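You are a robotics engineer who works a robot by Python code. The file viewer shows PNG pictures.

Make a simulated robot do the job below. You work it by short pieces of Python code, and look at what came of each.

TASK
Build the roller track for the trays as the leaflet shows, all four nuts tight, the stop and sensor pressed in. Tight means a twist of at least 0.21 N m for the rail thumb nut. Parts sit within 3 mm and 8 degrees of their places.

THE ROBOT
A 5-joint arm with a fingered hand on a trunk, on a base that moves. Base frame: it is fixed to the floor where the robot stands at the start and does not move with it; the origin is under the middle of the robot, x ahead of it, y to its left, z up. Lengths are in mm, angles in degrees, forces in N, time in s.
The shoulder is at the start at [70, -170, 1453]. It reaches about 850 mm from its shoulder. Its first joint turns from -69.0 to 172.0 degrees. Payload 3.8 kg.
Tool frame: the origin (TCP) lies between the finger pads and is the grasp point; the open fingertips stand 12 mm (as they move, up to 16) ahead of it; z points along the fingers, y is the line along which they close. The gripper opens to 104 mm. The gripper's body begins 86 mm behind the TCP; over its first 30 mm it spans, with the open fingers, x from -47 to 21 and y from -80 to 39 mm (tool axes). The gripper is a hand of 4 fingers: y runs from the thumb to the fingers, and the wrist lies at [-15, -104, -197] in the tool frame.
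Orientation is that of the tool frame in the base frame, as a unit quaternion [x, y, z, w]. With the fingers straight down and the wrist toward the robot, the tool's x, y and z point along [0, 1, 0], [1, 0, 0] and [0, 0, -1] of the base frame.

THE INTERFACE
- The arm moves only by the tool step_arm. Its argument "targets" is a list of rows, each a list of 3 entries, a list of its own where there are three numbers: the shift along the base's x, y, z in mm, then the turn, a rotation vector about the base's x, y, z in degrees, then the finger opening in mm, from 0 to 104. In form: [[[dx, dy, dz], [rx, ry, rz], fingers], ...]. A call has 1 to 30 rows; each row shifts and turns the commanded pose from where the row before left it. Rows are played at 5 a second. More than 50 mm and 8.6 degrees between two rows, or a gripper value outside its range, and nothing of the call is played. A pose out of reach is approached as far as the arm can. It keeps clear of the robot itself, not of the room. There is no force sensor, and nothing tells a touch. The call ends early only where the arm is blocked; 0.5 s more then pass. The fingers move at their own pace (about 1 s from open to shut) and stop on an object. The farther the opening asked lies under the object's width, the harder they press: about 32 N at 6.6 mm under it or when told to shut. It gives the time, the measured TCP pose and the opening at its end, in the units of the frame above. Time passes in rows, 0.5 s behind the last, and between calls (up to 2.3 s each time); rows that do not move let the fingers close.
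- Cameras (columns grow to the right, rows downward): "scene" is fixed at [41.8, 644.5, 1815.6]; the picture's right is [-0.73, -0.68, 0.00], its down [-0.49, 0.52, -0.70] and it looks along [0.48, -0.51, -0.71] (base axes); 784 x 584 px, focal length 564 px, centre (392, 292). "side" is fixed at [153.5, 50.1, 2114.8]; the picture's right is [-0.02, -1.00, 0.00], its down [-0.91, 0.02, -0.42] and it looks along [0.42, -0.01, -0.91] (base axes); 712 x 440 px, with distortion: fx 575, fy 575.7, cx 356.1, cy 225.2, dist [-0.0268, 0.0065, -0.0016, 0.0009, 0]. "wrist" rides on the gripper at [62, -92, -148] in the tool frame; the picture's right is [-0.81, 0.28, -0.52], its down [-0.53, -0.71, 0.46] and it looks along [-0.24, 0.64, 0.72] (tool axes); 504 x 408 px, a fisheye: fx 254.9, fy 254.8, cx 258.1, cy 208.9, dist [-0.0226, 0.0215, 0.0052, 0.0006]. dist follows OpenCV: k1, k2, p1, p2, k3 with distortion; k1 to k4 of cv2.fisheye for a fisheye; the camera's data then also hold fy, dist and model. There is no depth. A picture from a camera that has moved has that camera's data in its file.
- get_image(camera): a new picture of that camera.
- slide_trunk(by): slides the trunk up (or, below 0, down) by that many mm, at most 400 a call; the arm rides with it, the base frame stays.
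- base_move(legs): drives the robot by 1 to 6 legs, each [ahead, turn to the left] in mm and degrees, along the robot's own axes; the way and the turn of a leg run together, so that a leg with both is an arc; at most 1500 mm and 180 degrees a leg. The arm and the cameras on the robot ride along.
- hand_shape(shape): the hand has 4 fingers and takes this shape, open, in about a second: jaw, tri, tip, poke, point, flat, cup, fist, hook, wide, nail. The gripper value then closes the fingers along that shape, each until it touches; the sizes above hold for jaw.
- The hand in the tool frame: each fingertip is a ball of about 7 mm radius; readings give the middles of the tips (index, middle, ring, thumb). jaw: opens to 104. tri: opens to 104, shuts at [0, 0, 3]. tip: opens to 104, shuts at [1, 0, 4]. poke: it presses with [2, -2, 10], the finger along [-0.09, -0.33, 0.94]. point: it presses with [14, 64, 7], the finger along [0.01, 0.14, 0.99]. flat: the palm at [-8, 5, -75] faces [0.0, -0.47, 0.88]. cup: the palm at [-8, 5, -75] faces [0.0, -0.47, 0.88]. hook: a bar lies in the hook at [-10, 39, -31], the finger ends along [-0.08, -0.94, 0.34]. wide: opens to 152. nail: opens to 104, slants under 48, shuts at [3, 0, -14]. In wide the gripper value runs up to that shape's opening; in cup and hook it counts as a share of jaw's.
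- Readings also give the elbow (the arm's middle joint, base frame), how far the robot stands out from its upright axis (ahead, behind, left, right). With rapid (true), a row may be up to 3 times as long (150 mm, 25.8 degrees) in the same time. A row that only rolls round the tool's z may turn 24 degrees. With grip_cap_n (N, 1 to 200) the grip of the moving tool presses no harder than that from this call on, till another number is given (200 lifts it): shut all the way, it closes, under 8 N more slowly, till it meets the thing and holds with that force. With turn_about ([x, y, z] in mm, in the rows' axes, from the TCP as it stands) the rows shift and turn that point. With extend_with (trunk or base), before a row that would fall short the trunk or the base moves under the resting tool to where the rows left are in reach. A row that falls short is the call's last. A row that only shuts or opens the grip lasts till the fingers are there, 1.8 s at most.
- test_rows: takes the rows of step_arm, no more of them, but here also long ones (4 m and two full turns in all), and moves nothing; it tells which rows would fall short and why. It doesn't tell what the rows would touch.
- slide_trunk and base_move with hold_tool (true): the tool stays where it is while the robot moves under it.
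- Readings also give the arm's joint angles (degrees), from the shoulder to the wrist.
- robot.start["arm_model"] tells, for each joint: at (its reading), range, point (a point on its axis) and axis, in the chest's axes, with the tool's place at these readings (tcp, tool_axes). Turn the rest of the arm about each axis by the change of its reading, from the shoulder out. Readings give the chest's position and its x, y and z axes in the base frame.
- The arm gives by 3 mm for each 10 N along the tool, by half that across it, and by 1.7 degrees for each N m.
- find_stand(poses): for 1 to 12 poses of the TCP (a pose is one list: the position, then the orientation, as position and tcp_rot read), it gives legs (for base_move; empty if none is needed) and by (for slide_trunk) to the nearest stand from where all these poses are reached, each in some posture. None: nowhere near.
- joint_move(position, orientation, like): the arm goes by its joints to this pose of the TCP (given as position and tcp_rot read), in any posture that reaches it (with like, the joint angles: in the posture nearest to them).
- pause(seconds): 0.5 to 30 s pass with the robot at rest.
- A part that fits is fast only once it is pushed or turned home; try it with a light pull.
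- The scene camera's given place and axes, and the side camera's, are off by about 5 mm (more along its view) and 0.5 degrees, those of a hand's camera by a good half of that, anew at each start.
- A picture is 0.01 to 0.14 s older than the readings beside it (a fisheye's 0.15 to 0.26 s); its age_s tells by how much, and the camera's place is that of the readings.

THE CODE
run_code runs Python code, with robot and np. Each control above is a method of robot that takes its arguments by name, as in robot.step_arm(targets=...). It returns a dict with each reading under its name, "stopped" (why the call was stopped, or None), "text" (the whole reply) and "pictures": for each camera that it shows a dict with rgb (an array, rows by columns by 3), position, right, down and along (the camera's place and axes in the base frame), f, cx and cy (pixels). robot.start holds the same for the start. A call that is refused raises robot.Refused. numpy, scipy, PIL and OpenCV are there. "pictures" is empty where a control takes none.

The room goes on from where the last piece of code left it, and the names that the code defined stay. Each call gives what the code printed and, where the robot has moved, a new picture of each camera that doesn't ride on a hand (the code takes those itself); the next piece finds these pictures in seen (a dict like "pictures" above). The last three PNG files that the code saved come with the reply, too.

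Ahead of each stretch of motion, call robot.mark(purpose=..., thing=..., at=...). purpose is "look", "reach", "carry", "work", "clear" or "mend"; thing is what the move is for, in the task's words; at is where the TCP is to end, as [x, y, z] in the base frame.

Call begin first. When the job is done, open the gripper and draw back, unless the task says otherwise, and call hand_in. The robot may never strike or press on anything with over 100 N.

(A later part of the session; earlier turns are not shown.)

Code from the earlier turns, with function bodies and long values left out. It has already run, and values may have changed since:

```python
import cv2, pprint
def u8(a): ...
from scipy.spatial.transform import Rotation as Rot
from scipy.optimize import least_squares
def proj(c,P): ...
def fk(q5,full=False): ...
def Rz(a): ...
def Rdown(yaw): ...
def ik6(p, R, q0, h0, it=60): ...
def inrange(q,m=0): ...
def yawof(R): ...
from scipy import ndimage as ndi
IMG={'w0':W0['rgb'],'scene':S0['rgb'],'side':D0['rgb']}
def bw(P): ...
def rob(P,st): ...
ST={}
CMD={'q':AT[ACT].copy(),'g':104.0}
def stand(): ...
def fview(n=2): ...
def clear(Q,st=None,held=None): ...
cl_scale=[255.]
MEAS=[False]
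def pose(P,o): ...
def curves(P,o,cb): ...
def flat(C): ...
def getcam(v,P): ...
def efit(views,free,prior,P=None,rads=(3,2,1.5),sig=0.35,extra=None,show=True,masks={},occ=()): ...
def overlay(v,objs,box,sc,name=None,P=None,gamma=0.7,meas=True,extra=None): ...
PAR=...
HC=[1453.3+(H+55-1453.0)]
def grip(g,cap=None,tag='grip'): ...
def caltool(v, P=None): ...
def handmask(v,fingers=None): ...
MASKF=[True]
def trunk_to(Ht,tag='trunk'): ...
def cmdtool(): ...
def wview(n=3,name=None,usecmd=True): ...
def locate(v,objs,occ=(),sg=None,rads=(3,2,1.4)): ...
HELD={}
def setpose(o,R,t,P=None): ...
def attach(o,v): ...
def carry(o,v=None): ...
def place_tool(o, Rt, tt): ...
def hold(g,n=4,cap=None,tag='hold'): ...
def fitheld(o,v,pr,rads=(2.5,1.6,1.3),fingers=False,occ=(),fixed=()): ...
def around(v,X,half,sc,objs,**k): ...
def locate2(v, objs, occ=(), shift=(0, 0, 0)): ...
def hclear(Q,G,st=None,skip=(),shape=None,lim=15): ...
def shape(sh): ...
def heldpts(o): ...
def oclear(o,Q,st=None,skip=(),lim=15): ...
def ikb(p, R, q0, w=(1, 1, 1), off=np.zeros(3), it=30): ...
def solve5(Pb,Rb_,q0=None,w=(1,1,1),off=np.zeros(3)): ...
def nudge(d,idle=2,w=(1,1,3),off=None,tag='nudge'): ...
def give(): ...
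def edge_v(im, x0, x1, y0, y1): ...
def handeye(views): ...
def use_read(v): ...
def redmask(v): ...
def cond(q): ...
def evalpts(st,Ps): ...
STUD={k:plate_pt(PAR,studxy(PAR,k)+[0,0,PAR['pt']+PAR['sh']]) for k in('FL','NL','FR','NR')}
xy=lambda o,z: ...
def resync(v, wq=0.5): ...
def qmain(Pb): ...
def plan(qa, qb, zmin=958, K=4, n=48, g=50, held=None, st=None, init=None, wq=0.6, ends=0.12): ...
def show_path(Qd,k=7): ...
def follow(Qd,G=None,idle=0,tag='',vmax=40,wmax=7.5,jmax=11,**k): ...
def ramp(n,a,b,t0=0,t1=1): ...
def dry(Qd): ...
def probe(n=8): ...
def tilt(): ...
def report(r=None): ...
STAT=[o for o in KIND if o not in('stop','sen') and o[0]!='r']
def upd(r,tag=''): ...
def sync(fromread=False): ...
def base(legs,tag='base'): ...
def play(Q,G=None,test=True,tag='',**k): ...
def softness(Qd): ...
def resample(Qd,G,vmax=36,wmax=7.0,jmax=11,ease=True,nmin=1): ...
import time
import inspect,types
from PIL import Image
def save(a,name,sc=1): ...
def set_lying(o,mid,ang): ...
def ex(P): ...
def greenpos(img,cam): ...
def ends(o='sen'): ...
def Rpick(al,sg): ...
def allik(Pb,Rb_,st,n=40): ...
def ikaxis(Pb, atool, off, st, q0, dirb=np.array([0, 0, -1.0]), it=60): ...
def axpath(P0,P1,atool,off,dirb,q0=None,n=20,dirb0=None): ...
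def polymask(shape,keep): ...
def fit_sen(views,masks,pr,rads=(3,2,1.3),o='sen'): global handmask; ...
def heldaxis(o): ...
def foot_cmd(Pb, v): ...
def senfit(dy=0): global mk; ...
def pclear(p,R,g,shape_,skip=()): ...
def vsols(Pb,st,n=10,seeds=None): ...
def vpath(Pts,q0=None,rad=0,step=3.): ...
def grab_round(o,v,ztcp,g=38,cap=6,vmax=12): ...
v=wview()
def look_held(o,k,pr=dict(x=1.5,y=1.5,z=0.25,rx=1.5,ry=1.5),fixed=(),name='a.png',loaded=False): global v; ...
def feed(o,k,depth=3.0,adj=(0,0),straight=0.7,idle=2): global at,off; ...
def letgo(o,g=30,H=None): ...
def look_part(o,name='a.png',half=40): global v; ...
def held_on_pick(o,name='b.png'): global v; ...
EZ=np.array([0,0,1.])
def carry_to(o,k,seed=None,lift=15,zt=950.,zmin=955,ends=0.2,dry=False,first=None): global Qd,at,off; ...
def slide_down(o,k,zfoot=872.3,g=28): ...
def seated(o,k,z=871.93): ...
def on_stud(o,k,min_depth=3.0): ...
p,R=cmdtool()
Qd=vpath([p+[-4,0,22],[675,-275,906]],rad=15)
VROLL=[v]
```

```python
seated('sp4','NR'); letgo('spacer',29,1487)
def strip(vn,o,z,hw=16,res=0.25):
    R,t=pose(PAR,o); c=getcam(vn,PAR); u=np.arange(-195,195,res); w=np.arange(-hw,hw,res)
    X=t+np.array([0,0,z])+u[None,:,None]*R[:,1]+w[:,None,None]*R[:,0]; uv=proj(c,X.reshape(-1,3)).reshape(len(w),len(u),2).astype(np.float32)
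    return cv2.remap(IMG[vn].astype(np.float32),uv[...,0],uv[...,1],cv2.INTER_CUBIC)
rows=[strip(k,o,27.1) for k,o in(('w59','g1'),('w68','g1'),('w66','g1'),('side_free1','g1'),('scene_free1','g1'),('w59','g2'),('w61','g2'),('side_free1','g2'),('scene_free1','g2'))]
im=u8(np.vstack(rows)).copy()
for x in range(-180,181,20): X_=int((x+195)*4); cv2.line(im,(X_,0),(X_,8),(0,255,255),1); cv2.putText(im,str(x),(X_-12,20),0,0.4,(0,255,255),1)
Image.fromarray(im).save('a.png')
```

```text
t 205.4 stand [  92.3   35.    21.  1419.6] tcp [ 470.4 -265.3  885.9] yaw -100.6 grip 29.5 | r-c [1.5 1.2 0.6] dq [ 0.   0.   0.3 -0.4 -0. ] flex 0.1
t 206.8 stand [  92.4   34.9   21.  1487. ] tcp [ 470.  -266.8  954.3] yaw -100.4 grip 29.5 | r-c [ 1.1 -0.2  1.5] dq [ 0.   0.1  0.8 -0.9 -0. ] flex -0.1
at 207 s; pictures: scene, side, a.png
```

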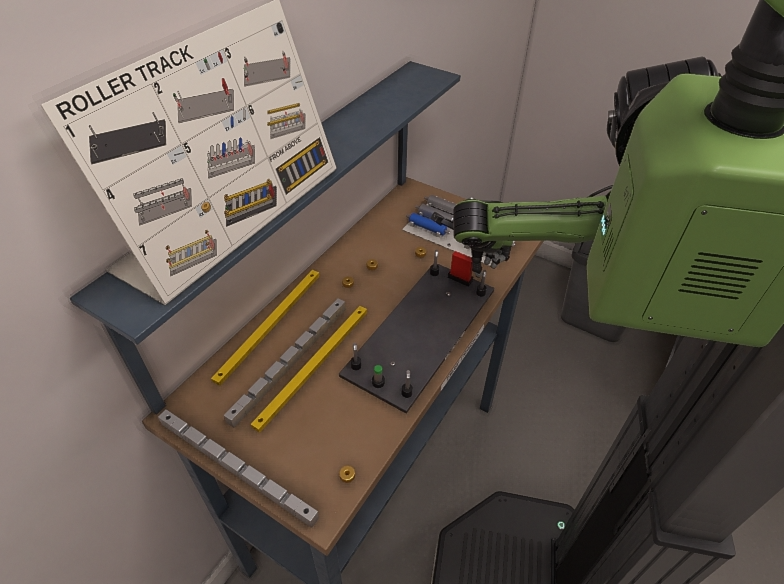

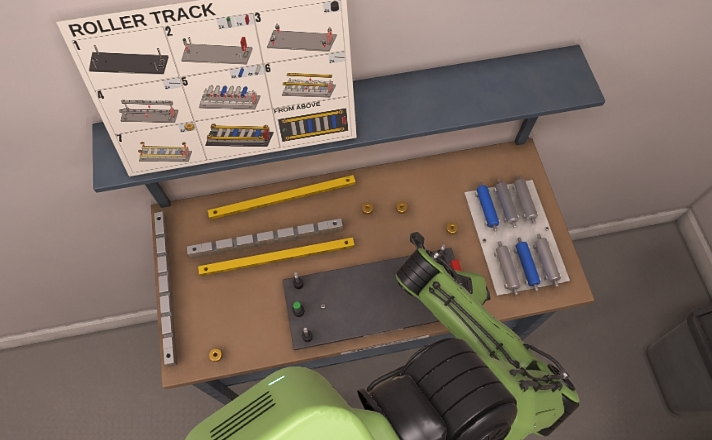

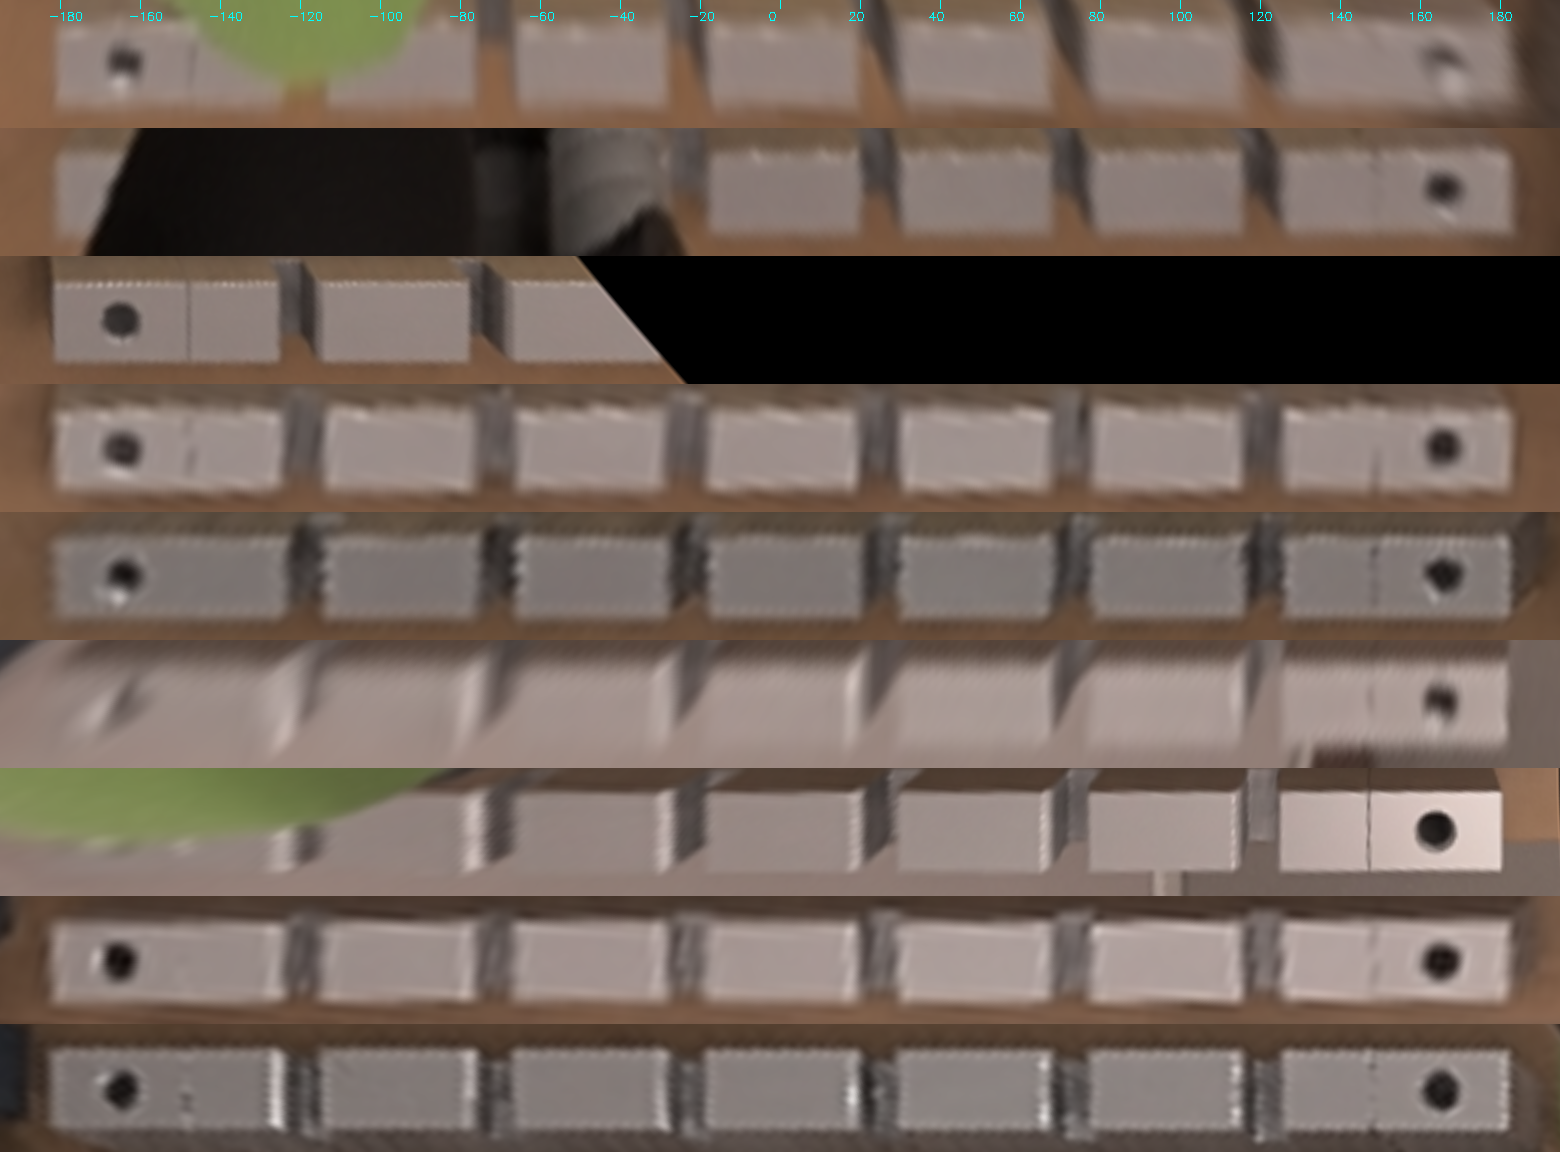

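```python
NOTCH=np.array([120,72,24,-24,-72,-120.])
def fullsols(Pb,yaw,c,hd,seeds=None,Hlo=1100,Hhi=1488):
    st=[c[0],c[1],hd,0]; R=Rz(-hd)@Rdown(yaw); pr=rob(Pb,st); out=[]
    for q0 in seeds or [[0,0,100,-60,0],[5,25,90,-70,50],[-15,40,100,-100,110],[-60,95,100,20,50],[-30,115,70,30,40],[-50,65,107,-22,73],[0,125,60,20,30],[30,35,60,-70,60]]:
        q,h,ok=ik6(pr,R,q0,1400.,it=40); q[4]=(q[4]+180)%360-180
        if ok and inrange(q,2) and Hlo<h<Hhi and not any(np.abs(q-o[0]).max()<3 for o in out): out.append((q,h))
    return out
def scan(name,Pb,yaws,c,hds):
    for yaw in yaws:
        for hd in hds:
            for q,h in fullsols(Pb,yaw,c,hd):
                print(name,'yaw',yaw,'hd',hd,'H%d'%h,q.round().astype(int).tolist(),'s%.2f'%softness([q])[0],clear(q,[c[0],c[1],hd,h]))
c0=stand()[:2]
scan('F',np.r_[593,-100.4,907],[0],c0,range(0,16,2))
scan('N',np.r_[469.1,-100.3,907],[0],c0,range(0,30,3))
scan('g1',np.r_[xy('g1',0)[:2],879],[0],c0,range(30,70,4))
scan('y1',np.r_[xy('y1',0)[:2],873],[0],c0,range(30,70,4))
scan('y2',np.r_[xy('y2',0)[:2],873],[4],c0,range(10,50,3))
scan('g2',np.r_[xy('g2',0)[:2],879],[90,-90],c0,range(60,130,6))
```

```text
F yaw 0 hd 4 H1200 [18, 3, 128, -109, 4] s1.35 {'bench': 54}
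F yaw 0 hd 6 H1378 [0, 4, 109, -72, 7] s1.29 {'bench': 68}
F yaw 0 hd 8 H1437 [-2, 6, 99, -61, 10] s1.30 {'bench': 68}
F yaw 0 hd 10 H1468 [-3, 8, 94, -54, 13] s1.31 {'bench': 68}
N yaw 0 hd 9 H1300 [-18, 9, 142, -88, 15] s0.97 {'bench': 68}
N yaw 0 hd 12 H1324 [-23, 14, 139, -81, 21] s0.94 {'bench': 68}
N yaw 0 hd 15 H1332 [-26, 19, 139, -78, 28] s0.89 {'bench': 68}
N yaw 0 hd 18 H1332 [-29, 24, 140, -77, 36] s0.81 {'bench': 68}
N yaw 0 hd 21 H1327 [-32, 30, 141, -77, 45] s0.72 {'bench': 68}
g1 yaw 0 hd 42 H1278 [13, 25, 103, -88, 43] s1.27 {'bench': 40}
g1 yaw 0 hd 46 H1346 [6, 27, 95, -76, 49] s1.24 {'bench': 40}
g1 yaw 0 hd 50 H1393 [2, 30, 89, -67, 55] s1.23 {'bench': 40}
g1 yaw 0 hd 54 H1428 [-2, 32, 83, -61, 61] s1.22 {'bench': 40}
g1 yaw 0 hd 58 H1456 [-5, 34, 78, -55, 66] s1.22 {'bench': 40}
g1 yaw 0 hd 62 H1479 [-8, 35, 73, -50, 72] s1.22 {'bench': 40}
y1 yaw 0 hd 38 H1162 [20, 22, 121, -111, 36] s1.31 {'bench': -45}
y1 yaw 0 hd 42 H1270 [5, 26, 114, -92, 46] s1.20 {'bench': 34}
y1 yaw 0 hd 46 H1327 [-2, 29, 108, -81, 54] s1.16 {'bench': 34}
y1 yaw 0 hd 50 H1367 [-7, 32, 103, -74, 60] s1.14 {'bench': 34}
y1 yaw 0 hd 54 H1397 [-12, 34, 99, -68, 67] s1.12 {'bench': 34}
y1 yaw 0 hd 58 H1420 [-16, 37, 95, -63, 73] s1.11 {'bench': 34}
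y1 yaw 0 hd 62 H1438 [-20, 39, 92, -60, 80] s1.10 {'bench': 34}
y1 yaw 0 hd 66 H1452 [-24, 41, 90, -56, 86] s1.10 {'bench': 34}
y2 yaw 4 hd 28 H1296 [34, 14, 67, -67, 20] s1.25 {'shelf': 49, 'wall': -1, 'bench': 34, 'leaf': 80}
y2 yaw 4 hd 31 H1377 [32, 16, 53, -51, 23] s1.13 {'shelf': 49, 'wall': -1, 'bench': 34, 'leaf': 80}
y2 yaw 4 hd 34 H1428 [33, 18, 39, -39, 25] s0.86 {'shelf': 48, 'wall': -1, 'bench': 34, 'leaf': 78}
y2 yaw 4 hd 37 H1462 [37, 19, 24, -28, 26] s0.40 {'shelf': 35, 'wall': -1, 'bench': 34, 'leaf': 65}
g2 yaw 90 hd 66 H1149 [-44, 128, 97, 11, 110] s0.97 {'shelf': 37, 'bench': 40, 'leaf': 56}
g2 yaw 90 hd 72 H1215 [-49, 116, 96, 6, 102] s0.95 {'shelf': 32, 'bench': 40, 'leaf': 46}
g2 yaw 90 hd 78 H1264 [-52, 105, 93, 5, 96] s0.92 {'shelf': 30, 'bench': 40, 'leaf': 43}
g2 yaw 90 hd 84 H1306 [-53, 95, 88, 5, 90] s0.92 {'shelf': 30, 'bench': 40, 'leaf': 44}
g2 yaw 90 hd 90 H1344 [-53, 85, 83, 7, 85] s0.93 {'shelf': 32, 'bench': 40, 'leaf': 49}
g2 yaw 90 hd 96 H1380 [-52, 75, 76, 11, 80] s0.91 {'shelf': 35, 'bench': 40, 'leaf': 56}
g2 yaw 90 hd 102 H1413 [-50, 66, 67, 15, 76] s0.87 {'shelf': 39, 'bench': 40, 'leaf': 64}
g2 yaw 90 hd 108 H1443 [-48, 58, 56, 21, 72] s0.79 {'shelf': 45, 'bench': 40, 'leaf': 69}
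g2 yaw 90 hd 114 H1468 [-44, 52, 43, 29, 70] s0.67 {'shelf': 52, 'bench': 40, 'leaf': 75}
g2 yaw 90 hd 120 H1482 [-39, 46, 27, 38, 68] s0.51 {'shelf': 60, 'bench': 40, 'leaf': 84}
g2 yaw 90 hd 126 H1475 [-35, 43, 8, 50, 69] s0.42 {'shelf': 60, 'bench': 40}
g2 yaw -90 hd 78 H1361 [40, 28, 37, -111, 144] s0.62 {'bench': 40}
g2 yaw -90 hd 84 H1410 [47, 31, 8, -91, 144] s0.41 {'bench': 40}
at 207 s; pictures: none, as the robot has not moved
```

```python
PAR['ghr']=4.55; PAR['yhr']=4.55
Pg=np.r_[xy('g1',0)[:2],PAR['zb']+16.6]; yg=PAR['g1.yaw']
(qg,Hg),=fullsols(Pg,yg,c0,48)[:1]; print(qg,Hg)
p,R=cmdtool(); Q1=axpath(p,p+[0,0,16],EZ,np.zeros(3),R[:,2],n=4)
Q2=plan(Q1[-1],qg,zmin=962,g=32); Qd=np.vstack([Q1,Q2[1:]]); show_path(Qd); print(hclear(Qd,30,lim=20),clear(Qd),softness(Qd).min())
sts=np.array([np.r_[c0,h,1487] for h in np.linspace(21,48,30)]); print(clear(np.tile(qg,(30,1)),sts))
print(hclear(qg,32,np.r_[c0,48,Hg],shape='jaw',lim=20))
```

```text
[  3.62  28.59  92.25 -71.77  52.55] 1369.502229783405
[[469, -267, 953], [494, -260, 973], [533, -247, 979], [576, -231, 984], [613, -214, 988], [650, -196, 992], [690, -173, 996]]
{'stop': 15.4, 'stNR': 10.2} {'shelf': 52, 'leaf': 85} 1.180058607913021
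{'shelf': 24, 'leaf': 50}
{'y1': 2.3, 'g1': 5.2, 'bench': 5.3}
at 207 s; pictures: none, as the robot has not moved
```

```python
robot.mark(purpose='reach',thing='grey rail',at=bw(Pg).round(0).tolist())
shape('jaw')
follow(Qd,ramp(len(Qd),90,30,0,0.6),tag='toward g1')
base([(0,48-stand()[2])])
STAT.remove('g1')
v=wview(); fview(); locate(v,STAT,occ=('g1',))
efit({v:['g1']},['g1.x','g1.y','g1.yaw'],{'g1.x':2,'g1.y':2,'g1.yaw':1}); p,R=caltool(v); print(p,yawof(R),ST['fingertips'])
overlay(v,STAT+['g1'],(0,0,504,408),2,'a.png',meas=False)
```

```text
jaw 98.2 [[5.8, 57.4, 3.2], [-10.7, 57.9, 4.3], [-27.8, 49.8, 2.0], [-0.6, -59.2, 2.9]]
t 210.6 stand [  92.4   34.9   21.  1487. ] tcp [ 691.4 -172.4  999.3] yaw -27.4 grip 28.8 | r-c [0.8 0.8 3.3] dq [-0.   0.2  0.8 -0.7  0.3] flex 0.1
sync [0.2 0.8 1.7] off sheet [0.8 0.3 1.7]
t 212.5 stand [  92.8   34.4   48.6 1487. ] tcp [720.1 127.1 998.1] yaw 0.2 grip 28.8 | r-c [ 0.6 -0.8  0.4] dq [-0.   0.2  0.7 -0.6  0.4] flex 0.3
w82 n {'n2': 43, 'n3': 41, 'n4': 34, 'y1': 57, 'y2': 77, 'g2': 55} 
   seen tcp [720.22 129.49 997.95] seen-cmd [0.67 1.57 0.2 ] [ 0.24 -0.02 -0.01] sd [0.3  0.23 0.12 0.04 0.04 0.02]
fit n=105 med|r|=0.22 g1.x=720.48(0.06) g1.y=121.71(0.15) g1.yaw=-0.03(0.03)
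[720.22 129.49 997.95] 0.395295016134757 [[6.2, 21.9, 4.5], [-10.6, 21.6, 4.1], [-27.9, 23.1, -0.5], [0.0, -22.8, 2.2]]
at 213 s; pictures: scene, side, a.png
```

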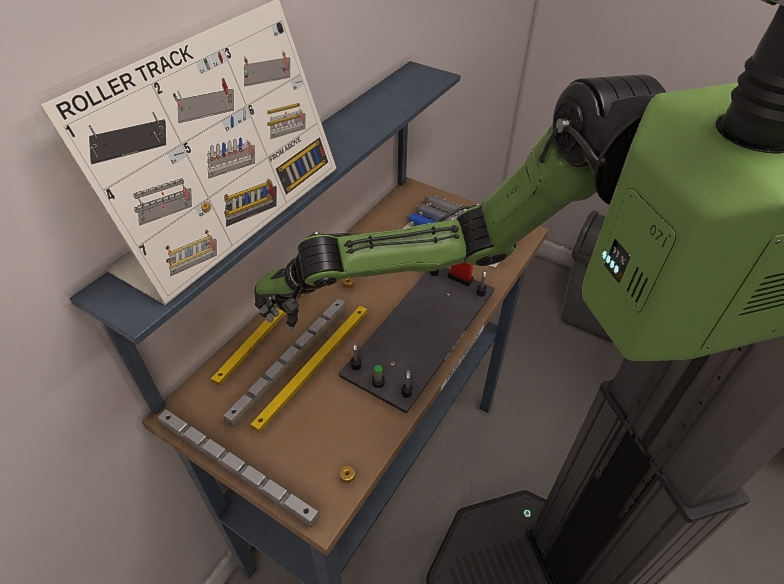

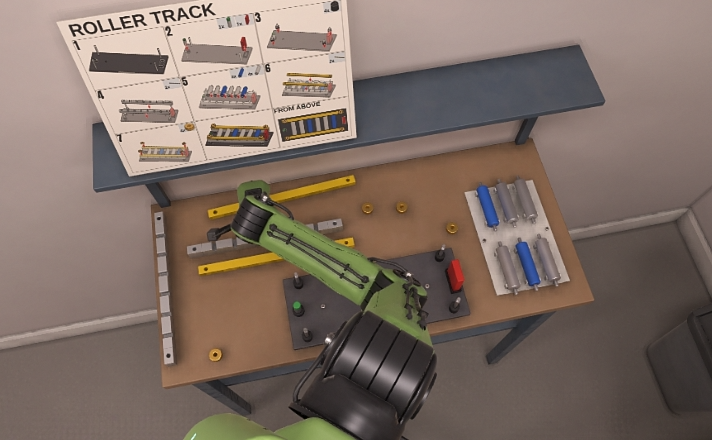

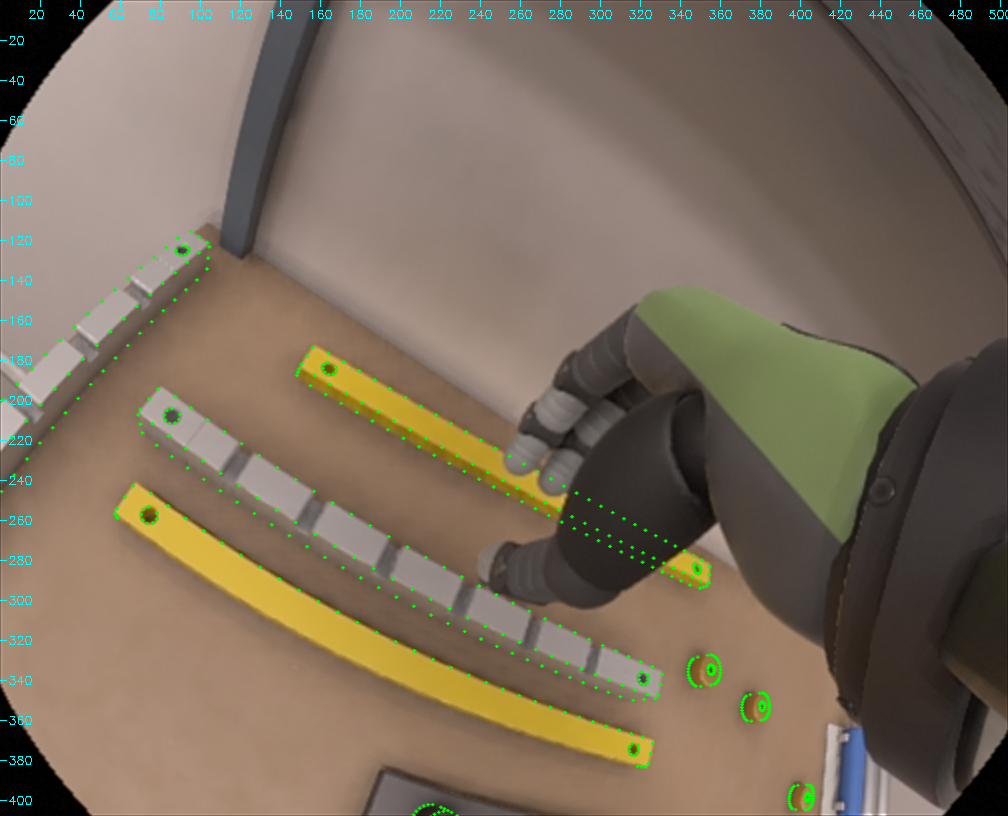

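```python
Ht=1487-(p[2]-(PAR['zb']+15.2)); print(hclear(CMD['q'],30,np.r_[stand()[:3],Ht],lim=15))
trunk_to(Ht)
grip(0,12); hold(0,2)
v=wview(); fview(); locate(v,STAT,occ=('g1',))
MASKF[0]=True
efit({v:['g1']},['g1.x','g1.y','g1.yaw'],{'g1.x':2,'g1.y':2,'g1.yaw':1}); attach('g1',v)
overlay(v,STAT+['g1'],(0,0,504,408),2,'a.png',meas=False)
```

```text
{'y1': 0.5, 'g1': 3.8, 'bench': 2.0}
t 214.5 stand [  92.7   34.3   48.6 1366.2] tcp [721.  127.1 878.6] yaw 0.2 grip 28.8 | r-c [ 1.4 -0.8  1.7] dq [-0.   0.2  0.5 -0.4  0.4] flex 0.1
t 215.8 stand [  92.7   34.3   48.6 1366.2] tcp [720.3 128.8 877.5] yaw 0.3 grip 16.5 | r-c [0.7 0.9 0.6] dq [-0.   0.1  0.5 -0.3  0.3] flex -0.0
tips [[6.0, 14.0, 4.1], [-10.7, 14.7, 3.7], [-27.7, 13.7, 0.0], [-0.2, -15.3, 3.1]]
t 216.3 stand [  92.7   34.3   48.6 1366.2] tcp [720.5 128.8 877.7] yaw 0.2 grip 15.0 | r-c [0.9 0.8 0.8] dq [-0.   0.1  0.5 -0.3  0.4] flex -0.0
tips [[6.0, 14.0, 4.1], [-10.7, 14.7, 3.7], [-28.3, 14.0, -0.1], [-0.2, -15.3, 3.1]]
w83 n {'y1': 115, 'y2': 42, 'g2': 42} 
   seen tcp [720.09 128.26 877.49] seen-cmd [0.54 0.34 0.55] [ 0.24 -0.04 -0.07] sd [0.22 0.15 0.08 0.04 0.04 0.02]
fit n=84 med|r|=0.28 g1.x=719.67(0.06) g1.y=121.52(0.13) g1.yaw=-0.10(0.03)
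held g1 origin in tool [-6.8  -0.47 15.52] axis z in tool [  0.23   0.05 -57.3 ] x-axis angle 90.43
at 216 s; pictures: scene, side, a.png
```

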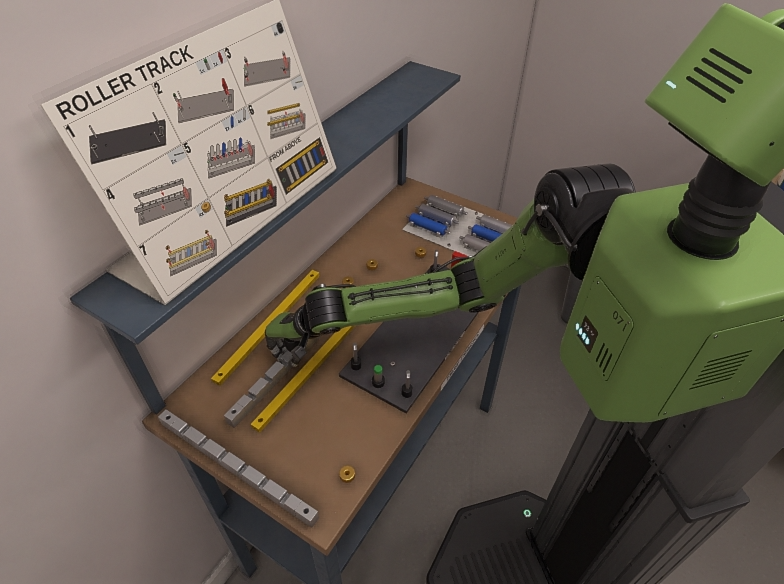

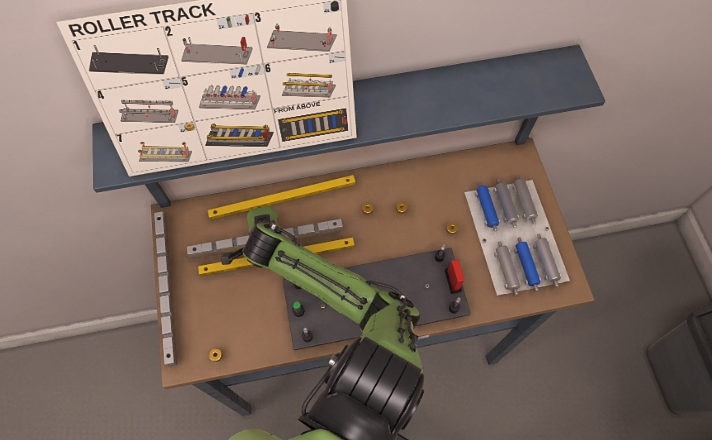

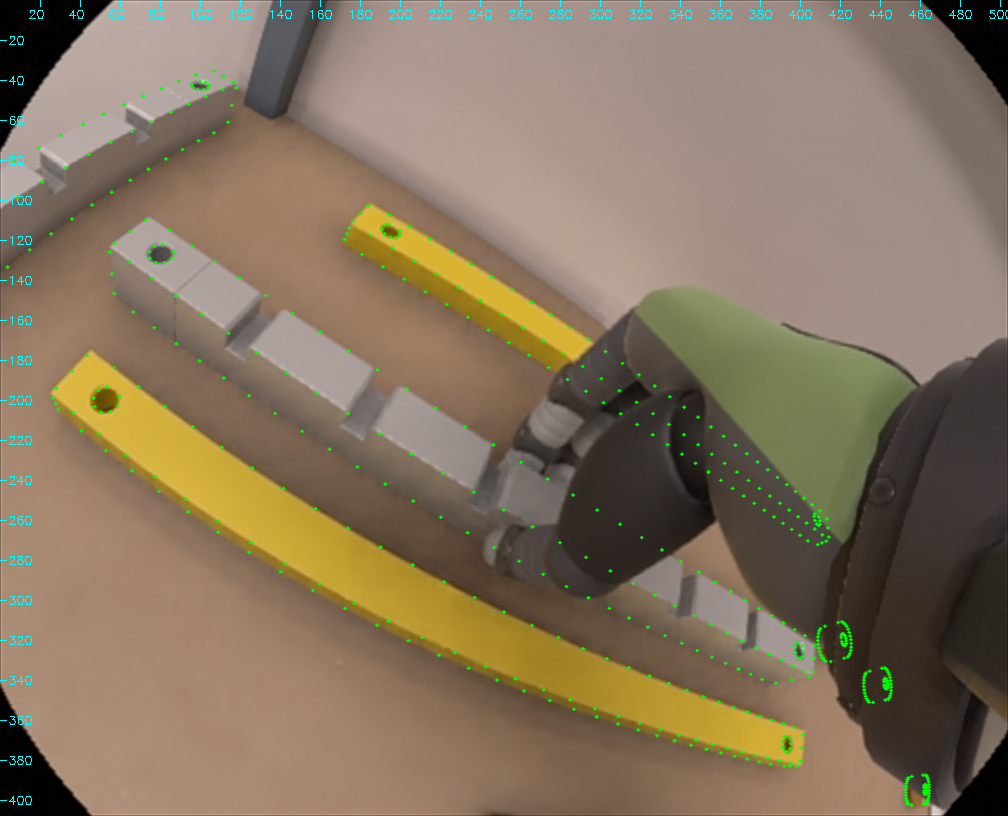

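```python
RF=np.r_[(STUD['FL'][:2]+STUD['FR'][:2])/2,890.3]; RN=np.r_[(STUD['NL'][:2]+STUD['NR'][:2])/2,890.3]
robot.mark(purpose='carry',thing='grey rail',at=bw(RF+[0,7,15.5]).round(0).tolist())
trunk_to(HC[0]+102)
def holes(o,z=0):
    R,t=pose(PAR,o); Hs=[t+R@[0,s_*PAR['sl']/2,z] for s_ in(1,-1)]
    return Hs
def look_rail(o,row=None,pr=dict(x=2,y=1,z=0.7,rx=1.5,ry=2,yaw=1.5),fixed=('scene','side'),name='a.png',loaded=False,rads=(4,2.5,1.5)):
    global v
    v=wview(); fview(); carry(o); (locate2 if loaded else locate)(v,STAT,occ=(o,)); carry(o,v); h0=holes(o)
    fitheld(o,v,pr,rads=rads,fingers=True,fixed=fixed); attach(o,v); hs=holes(o); Ro=pose(PAR,o)[0]
    print('   moved in hand',(hs[0]-h0[0]).round(1),(hs[1]-h0[1]).round(1),'lean %.1f'%(Ro[2,0]*57.3),'give %.1f flex %.1f'%(give(),tilt()))
    hs=sorted(hs,key=lambda h:-h[1]); ob=[o]
    if row:
        ob+=['st'+row+'L','st'+row+'R']; print('   L hole - stud',(hs[0]-STUD[row+'L']).round(2),' R hole - stud',(hs[1]-STUD[row+'R']).round(2))
    Image.fromarray(np.vstack([np.hstack([around(v,X+[0,0,10],40,6,ob,meas=False),around('scene_now',X+[0,0,10],24,10,ob,meas=False),around('side_now',X+[0,0,10],20,12,ob,meas=False)]) for X in hs])).save(name)
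    return hs
look_rail('g1')
```

```text
t 218.1 stand [  92.7   34.3   48.6 1468.2] tcp [719.7 125.  977. ] yaw 0.1 grip 14.1 | r-c [ 0.1 -2.9 -1.9] dq [-0.2  0.3  0.7 -0.4  0.6] flex -0.8
w84 n {'n2': 10, 'n3': 40, 'n4': 34, 'y1': 55, 'y2': 18, 'g2': 29} 
   seen tcp [720.78 127.23 978.37] seen-cmd [ 1.22 -0.68 -0.58] [ 0.22 -0.06 -0.15] sd [0.32 0.24 0.14 0.05 0.05 0.03]
fit n=37 med|r|=0.50 g1.x=721.12(0.30) g1.y=120.88(0.70) g1.z=101.43(0.37) g1.rx=-0.15(0.28) g1.ry=-2.69(0.51) g1.yaw=-1.40(0.20)
fit n=104 med|r|=0.43 g1.x=721.49(0.27) g1.y=120.69(0.19) g1.z=101.36(0.29) g1.rx=-0.23(0.11) g1.ry=-3.24(0.48) g1.yaw=-1.52(0.09)
   n {'w84': 28, 'scene_now': 42, 'side_now': 34}
held g1 origin in tool [-6.6   0.67 15.05] axis z in tool [  0.46  -3.18 -57.21] x-axis angle 91.74
   moved in hand [5.  0.1 0.1] [-2.7  0.3  0.9] lean 3.2 give -1.9 flex -0.8
at 218 s; pictures: scene, side, a.png
```

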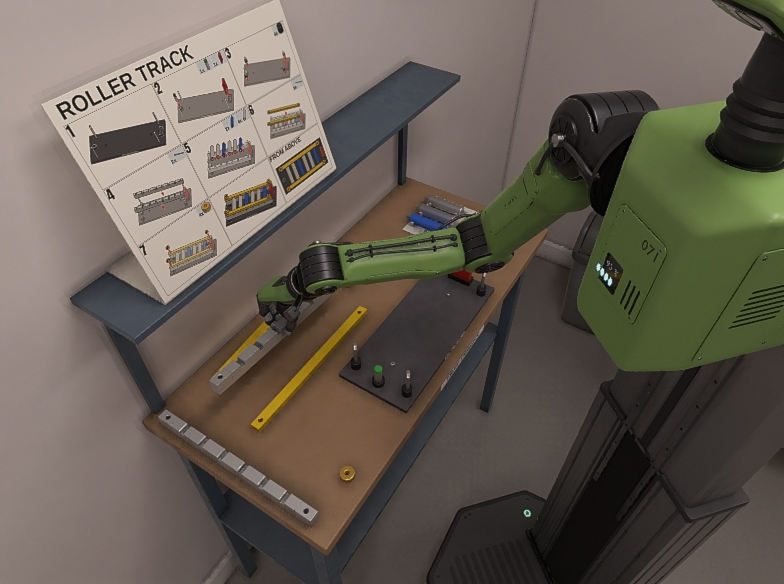

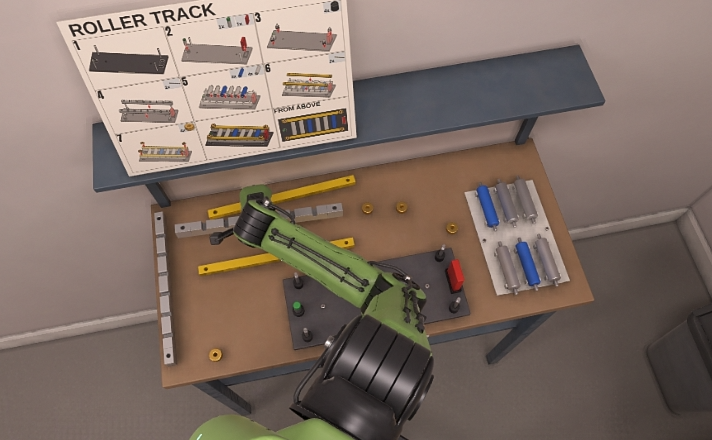

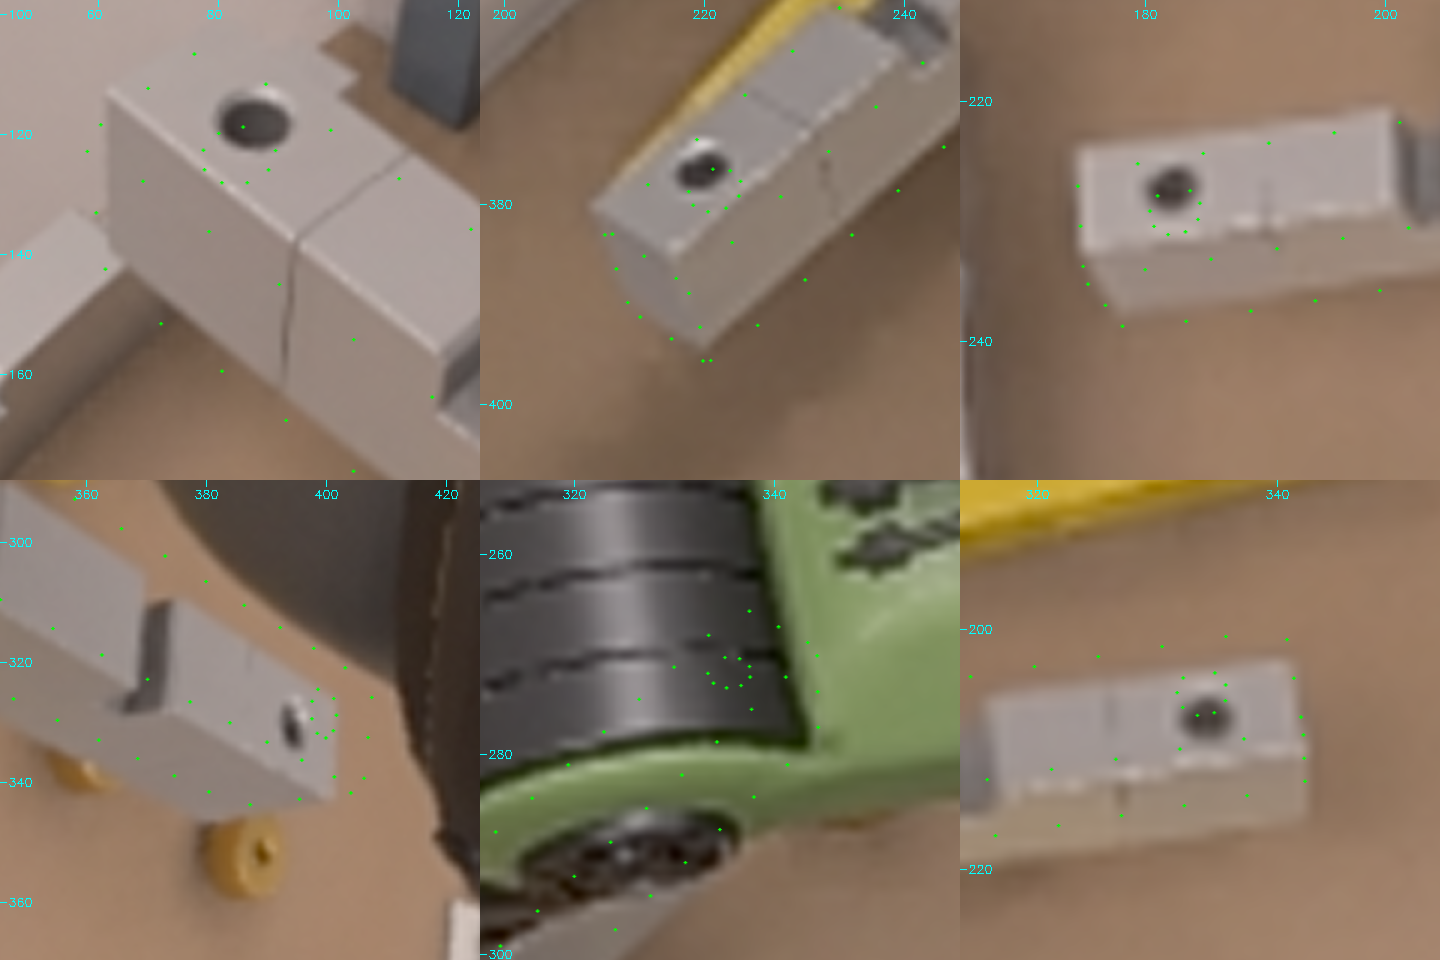

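```python
print(ST['fingertips'])
def gradimg(im):
    a=im.astype(np.float32); a=ndi.gaussian_filter(a,(0.9,0.9,0)); return np.gradient(a,axis=1),np.gradient(a,axis=0)
def coarse_rail(o,vn,yaws=np.arange(-6,6.1,0.3),slopes=np.arange(-4,4.1,0.4),dys=(-1,0,1)):
    c=getcam(vn,PAR); gx,gy=gradimg(IMG[vn]); m=handmask(vn); R0_,t0=pose(PAR,o); p,Rt=caltool(vn); piv=p+Rt@[-5,0,3.5]
    cl_scale[0]=c['f']; MEAS[0]=True; C=curves(PAR,o,c['position']); MEAS[0]=False
    X=flat(C); T=np.concatenate([x[2:]-x[:-2] for x in C]); ok=~np.isnan(X[:,0]); X,T=X[ok],T[ok]; T/=np.linalg.norm(T,axis=1)[:,None]
    u=proj(c,X); k=~ndi.binary_dilation(m,iterations=5)[np.clip(u[:,1].astype(int),0,407),np.clip(u[:,0].astype(int),0,503)]; X,T=X[k],T[k]; best=[]
    for ya in yaws:
        for sl in slopes:
            D=Rot.from_rotvec(np.radians(ya*R0_[:,2]+sl*R0_[:,0])).as_matrix()
            for dy in dys:
                Y=(X-piv)@D.T+piv+dy*R0_[:,0]; u=proj(c,Y); tg=proj(c,Y+T@D.T*0.5)-u; tg/=np.linalg.norm(tg,axis=1)[:,None]; uu=u.astype(np.float32)
                a=cv2.remap(gx,uu[None,:,0],uu[None,:,1],cv2.INTER_LINEAR)[0]; b=cv2.remap(gy,uu[None,:,0],uu[None,:,1],cv2.INTER_LINEAR)[0]
                s_=np.minimum(np.linalg.norm(-a*tg[:,1:2]+b*tg[:,0:1],axis=1),12).mean(); best.append((s_-0.003*(ya*ya+sl*sl),ya,sl,dy))
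    s_,ya,sl,dy=max(best); D=Rot.from_rotvec(np.radians(ya*R0_[:,2]+sl*R0_[:,0])).as_matrix()
    setpose(o,D@R0_,D@(t0-piv)+piv+dy*R0_[:,0]); print('   coarse yaw %.1f slope %.1f dy %d score %.1f'%(ya,sl,dy,s_))
def look_rail(o,row=None,pr=dict(x=1.5,y=1.5,z=0.7,rx=2,ry=2,yaw=2),fixed=('scene','side'),name='a.png',loaded=False,rads=(2.5,1.6,1.3),new=True):
    global v
    if new: v=wview(); fview(); carry(o); (locate2 if loaded else locate)(v,STAT,occ=(o,))
    carry(o,v); h0=holes(o); coarse_rail(o,v)
    fitheld(o,v,pr,rads=rads,fingers=True,fixed=fixed); attach(o,v); hs=holes(o); Ro=pose(PAR,o)[0]
    print('   moved in hand',(hs[0]-h0[0]).round(1),(hs[1]-h0[1]).round(1),'lean %.1f'%(Ro[2,0]*57.3),'give %.1f flex %.1f'%(give(),tilt()))
    hs=sorted(hs,key=lambda h:-h[1]); ob=[o]
    if row:
        ob+=['st'+row+'L','st'+row+'R']; print('   L hole - stud',(hs[0]-STUD[row+'L']).round(2),' R hole - stud',(hs[1]-STUD[row+'R']).round(2))
    Image.fromarray(np.vstack([np.hstack([around(v,X+[0,0,10],40,6,ob,meas=False),around('scene_now',X+[0,0,10],24,10,ob,meas=False),around('side_now',X+[0,0,10],20,12,ob,meas=False)]) for X in hs])).save(name)
    return hs
t0=time.time(); look_rail('g1',new=False); print(time.time()-t0)
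```

```text
[[6.0, 14.0, 4.1], [-10.7, 14.7, 3.7], [-28.3, 14.0, -0.1], [1.2, -16.7, 3.5]]
   coarse yaw -0.6 slope 1.6 dy 0 score 9.5
fit n=91 med|r|=0.13 g1.x=720.48(0.14) g1.y=121.69(0.42) g1.z=99.59(0.19) g1.rx=1.48(0.15) g1.ry=1.44(0.22) g1.yaw=-2.27(0.10)
fit n=217 med|r|=0.18 g1.x=720.34(0.11) g1.y=121.00(0.12) g1.z=99.61(0.13) g1.rx=1.65(0.05) g1.ry=1.34(0.20) g1.yaw=-2.20(0.04)
   n {'w84': 89, 'scene_now': 63, 'side_now': 65}
held g1 origin in tool [-6.3  -0.48 16.8 ] axis z in tool [ -1.43   1.39 -57.27] x-axis angle 92.42
   moved in hand [0.9 0.2 3.3] [-3.2  0.4 -6.8] lean -1.4 give -1.9 flex -0.8
1.5490171909332275
at 218 s; pictures: a.png
```

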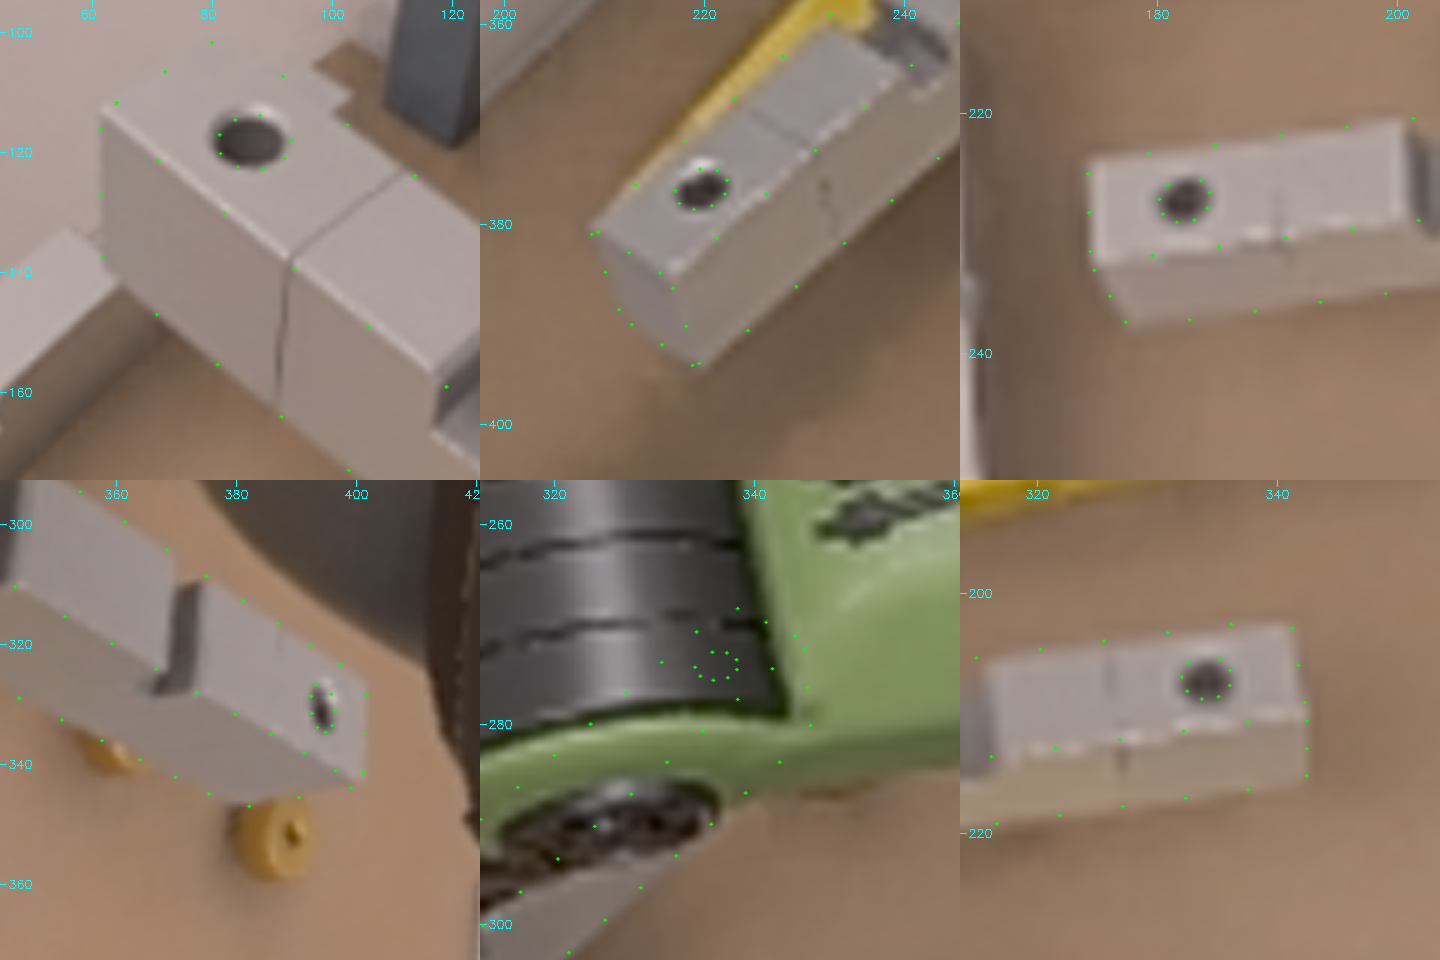

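```python
YP=PAR['pl.yaw']
def rail_target(o,row,z,slope=0.,flip=None):
    c=RF if row=='F' else RN; Rt=Rot.from_euler('x',slope,degrees=True).as_matrix()@Rz(YP)
    R1=Rt@HELD[o][0].T
    if R1[0,1]<0: Rt=Rt@Rz(180)
    return Rt,np.r_[c[:2],z]
def solve_head(pb,Rb_,H,c,hd0,q0):
    # joints and heading for a tool pose at a given trunk height
    def f(x):
        p,R=fk(x[:5]); Rs=Rz(x[5]); return np.r_[Rs@p+[c[0],c[1],H]-pb,300*Rot.from_matrix(Rs@R@Rb_.T).as_rotvec()]
    r=least_squares(f,np.r_[q0,hd0]); return r.x[:5],r.x[5],np.abs(r.fun).max()
Rt,tt=rail_target('g1','F',957); pb,Rb_=place_tool('g1',Rt,tt); print(pb,yawof(Rb_))
for H in(1440,1468.2,1487): print(H,solve_head(pb,Rb_,H,stand()[:2],7,[-1,5,104,-67,9]))
qF,hF,_=solve_head(pb,Rb_,HC[0],stand()[:2],7,[-1,5,104,-67,9])
Qd=plan(CMD['q'],qF,zmin=955,g=18,held='g1'); show_path(Qd); print(oclear('g1',Qd,lim=25),clear(Qd),softness(Qd).min())
sts=np.array([np.r_[stand()[:2],h,HC[0]] for h in np.linspace(48.6,hF,30)]); print(oclear('g1',np.tile(qF,(30,1)),sts,lim=25),clear(np.tile(qF,(30,1)),sts))
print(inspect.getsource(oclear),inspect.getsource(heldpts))
```

```text
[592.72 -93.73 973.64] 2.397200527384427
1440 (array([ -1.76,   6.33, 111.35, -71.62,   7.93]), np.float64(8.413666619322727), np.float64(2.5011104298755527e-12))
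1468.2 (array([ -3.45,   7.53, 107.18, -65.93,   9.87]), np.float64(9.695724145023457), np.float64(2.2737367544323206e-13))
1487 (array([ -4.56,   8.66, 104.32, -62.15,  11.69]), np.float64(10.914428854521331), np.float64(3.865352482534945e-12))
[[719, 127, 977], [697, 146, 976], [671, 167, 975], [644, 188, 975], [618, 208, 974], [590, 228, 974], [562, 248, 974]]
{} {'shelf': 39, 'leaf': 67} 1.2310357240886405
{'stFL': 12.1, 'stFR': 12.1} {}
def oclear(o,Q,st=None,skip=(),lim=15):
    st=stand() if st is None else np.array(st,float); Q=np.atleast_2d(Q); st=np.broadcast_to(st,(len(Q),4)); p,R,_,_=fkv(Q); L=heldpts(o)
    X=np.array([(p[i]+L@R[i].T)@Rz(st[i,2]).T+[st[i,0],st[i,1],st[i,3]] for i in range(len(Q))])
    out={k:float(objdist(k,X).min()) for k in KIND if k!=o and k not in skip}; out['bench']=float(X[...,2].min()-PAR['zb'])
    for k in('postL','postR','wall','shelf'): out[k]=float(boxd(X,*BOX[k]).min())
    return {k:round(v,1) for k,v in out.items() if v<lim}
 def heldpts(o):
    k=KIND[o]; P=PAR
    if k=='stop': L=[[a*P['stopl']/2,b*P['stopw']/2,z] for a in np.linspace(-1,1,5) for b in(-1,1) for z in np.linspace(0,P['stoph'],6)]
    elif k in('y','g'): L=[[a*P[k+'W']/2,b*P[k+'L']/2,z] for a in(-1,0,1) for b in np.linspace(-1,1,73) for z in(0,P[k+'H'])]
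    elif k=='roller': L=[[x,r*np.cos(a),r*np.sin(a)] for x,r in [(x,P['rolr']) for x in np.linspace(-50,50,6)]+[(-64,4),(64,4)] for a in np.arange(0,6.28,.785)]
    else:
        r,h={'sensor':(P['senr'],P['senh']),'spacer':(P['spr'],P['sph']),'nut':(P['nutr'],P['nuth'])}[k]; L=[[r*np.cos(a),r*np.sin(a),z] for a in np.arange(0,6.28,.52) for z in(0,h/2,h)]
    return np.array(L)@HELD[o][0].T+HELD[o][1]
at 218 s; pictures: none, as the robot has not moved
```

```python
follow(Qd,tag='carry g1',wmax=6)
base([(0,hF-stand()[2])])
look_rail('g1','F'); print(ST['fingertips'])
```

```text
t 220.4 stand [  92.7   34.3   48.6 1468.2] tcp [563.2 249.2 976.4] yaw 41.2 grip 14.0 | r-c [0.9 0.8 2.8] dq [ 0.   0.1  0.6 -0.6  0.3] flex -0.6
sync [0.1 1.2 1.6] off sheet [0.5 1.1 1.6]
t 222.8 stand [  92.9   34.3    9.1 1468.2] tcp [592.5 -97.6 974.8] yaw 1.6 grip 13.5 | r-c [ 0.6 -0.1 -0.5] dq [ 0.  -0.   0.6 -0.5  0.2] flex -0.7
w85 n {'plate': 37, 'sock': 29, 'slot': 26, 'scL': 10, 'scR': 10, 'stFL': 16, 'stFR': 17, 'n2': 9, 'y1': 30, 'y2': 118, 'g2': 24, 'sen': 32, 'stop': 33, 'sp1': 16, 'sp2': 32, 'sp3': 35} 
   seen tcp [591.41 -98.58 974.74] seen-cmd [-0.57 -1.01 -0.54] [ 0.32 -0.18 -0.14] sd [0.17 0.1  0.07 0.02 0.03 0.01]
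   coarse yaw 4.8 slope 4.0 dy -1 score 10.2
fit n=85 med|r|=0.19 g1.x=591.47(0.13) g1.y=-103.56(0.31) g1.z=95.89(0.20) g1.rx=5.16(0.13) g1.ry=-0.85(0.20) g1.yaw=4.65(0.08)
fit n=181 med|r|=0.23 g1.x=592.27(0.10) g1.y=-103.24(0.13) g1.z=94.65(0.13) g1.rx=5.68(0.06) g1.ry=-0.60(0.19) g1.yaw=5.01(0.04)
   n {'w85': 87, 'scene_now': 58, 'side_now': 36}
held g1 origin in tool [-4.33  0.22 18.25] axis z in tool [ -6.77   0.81 -56.89] x-axis angle 86.72
   moved in hand [-16.    0.5  13.7] [ 17.4   3.4 -16.7] lean 1.1 give -0.5 flex -0.7
   L hole - stud [-15.32  -4.23  27.88]  R hole - stud [14.02 -1.37 -4.37]
[[6.5, 12.3, 4.1], [-9.5, 14.9, 4.7], [-28.2, 14.4, 0.1], [-1.1, -16.9, 3.2]]
at 223 s; pictures: scene, side, a.png
```

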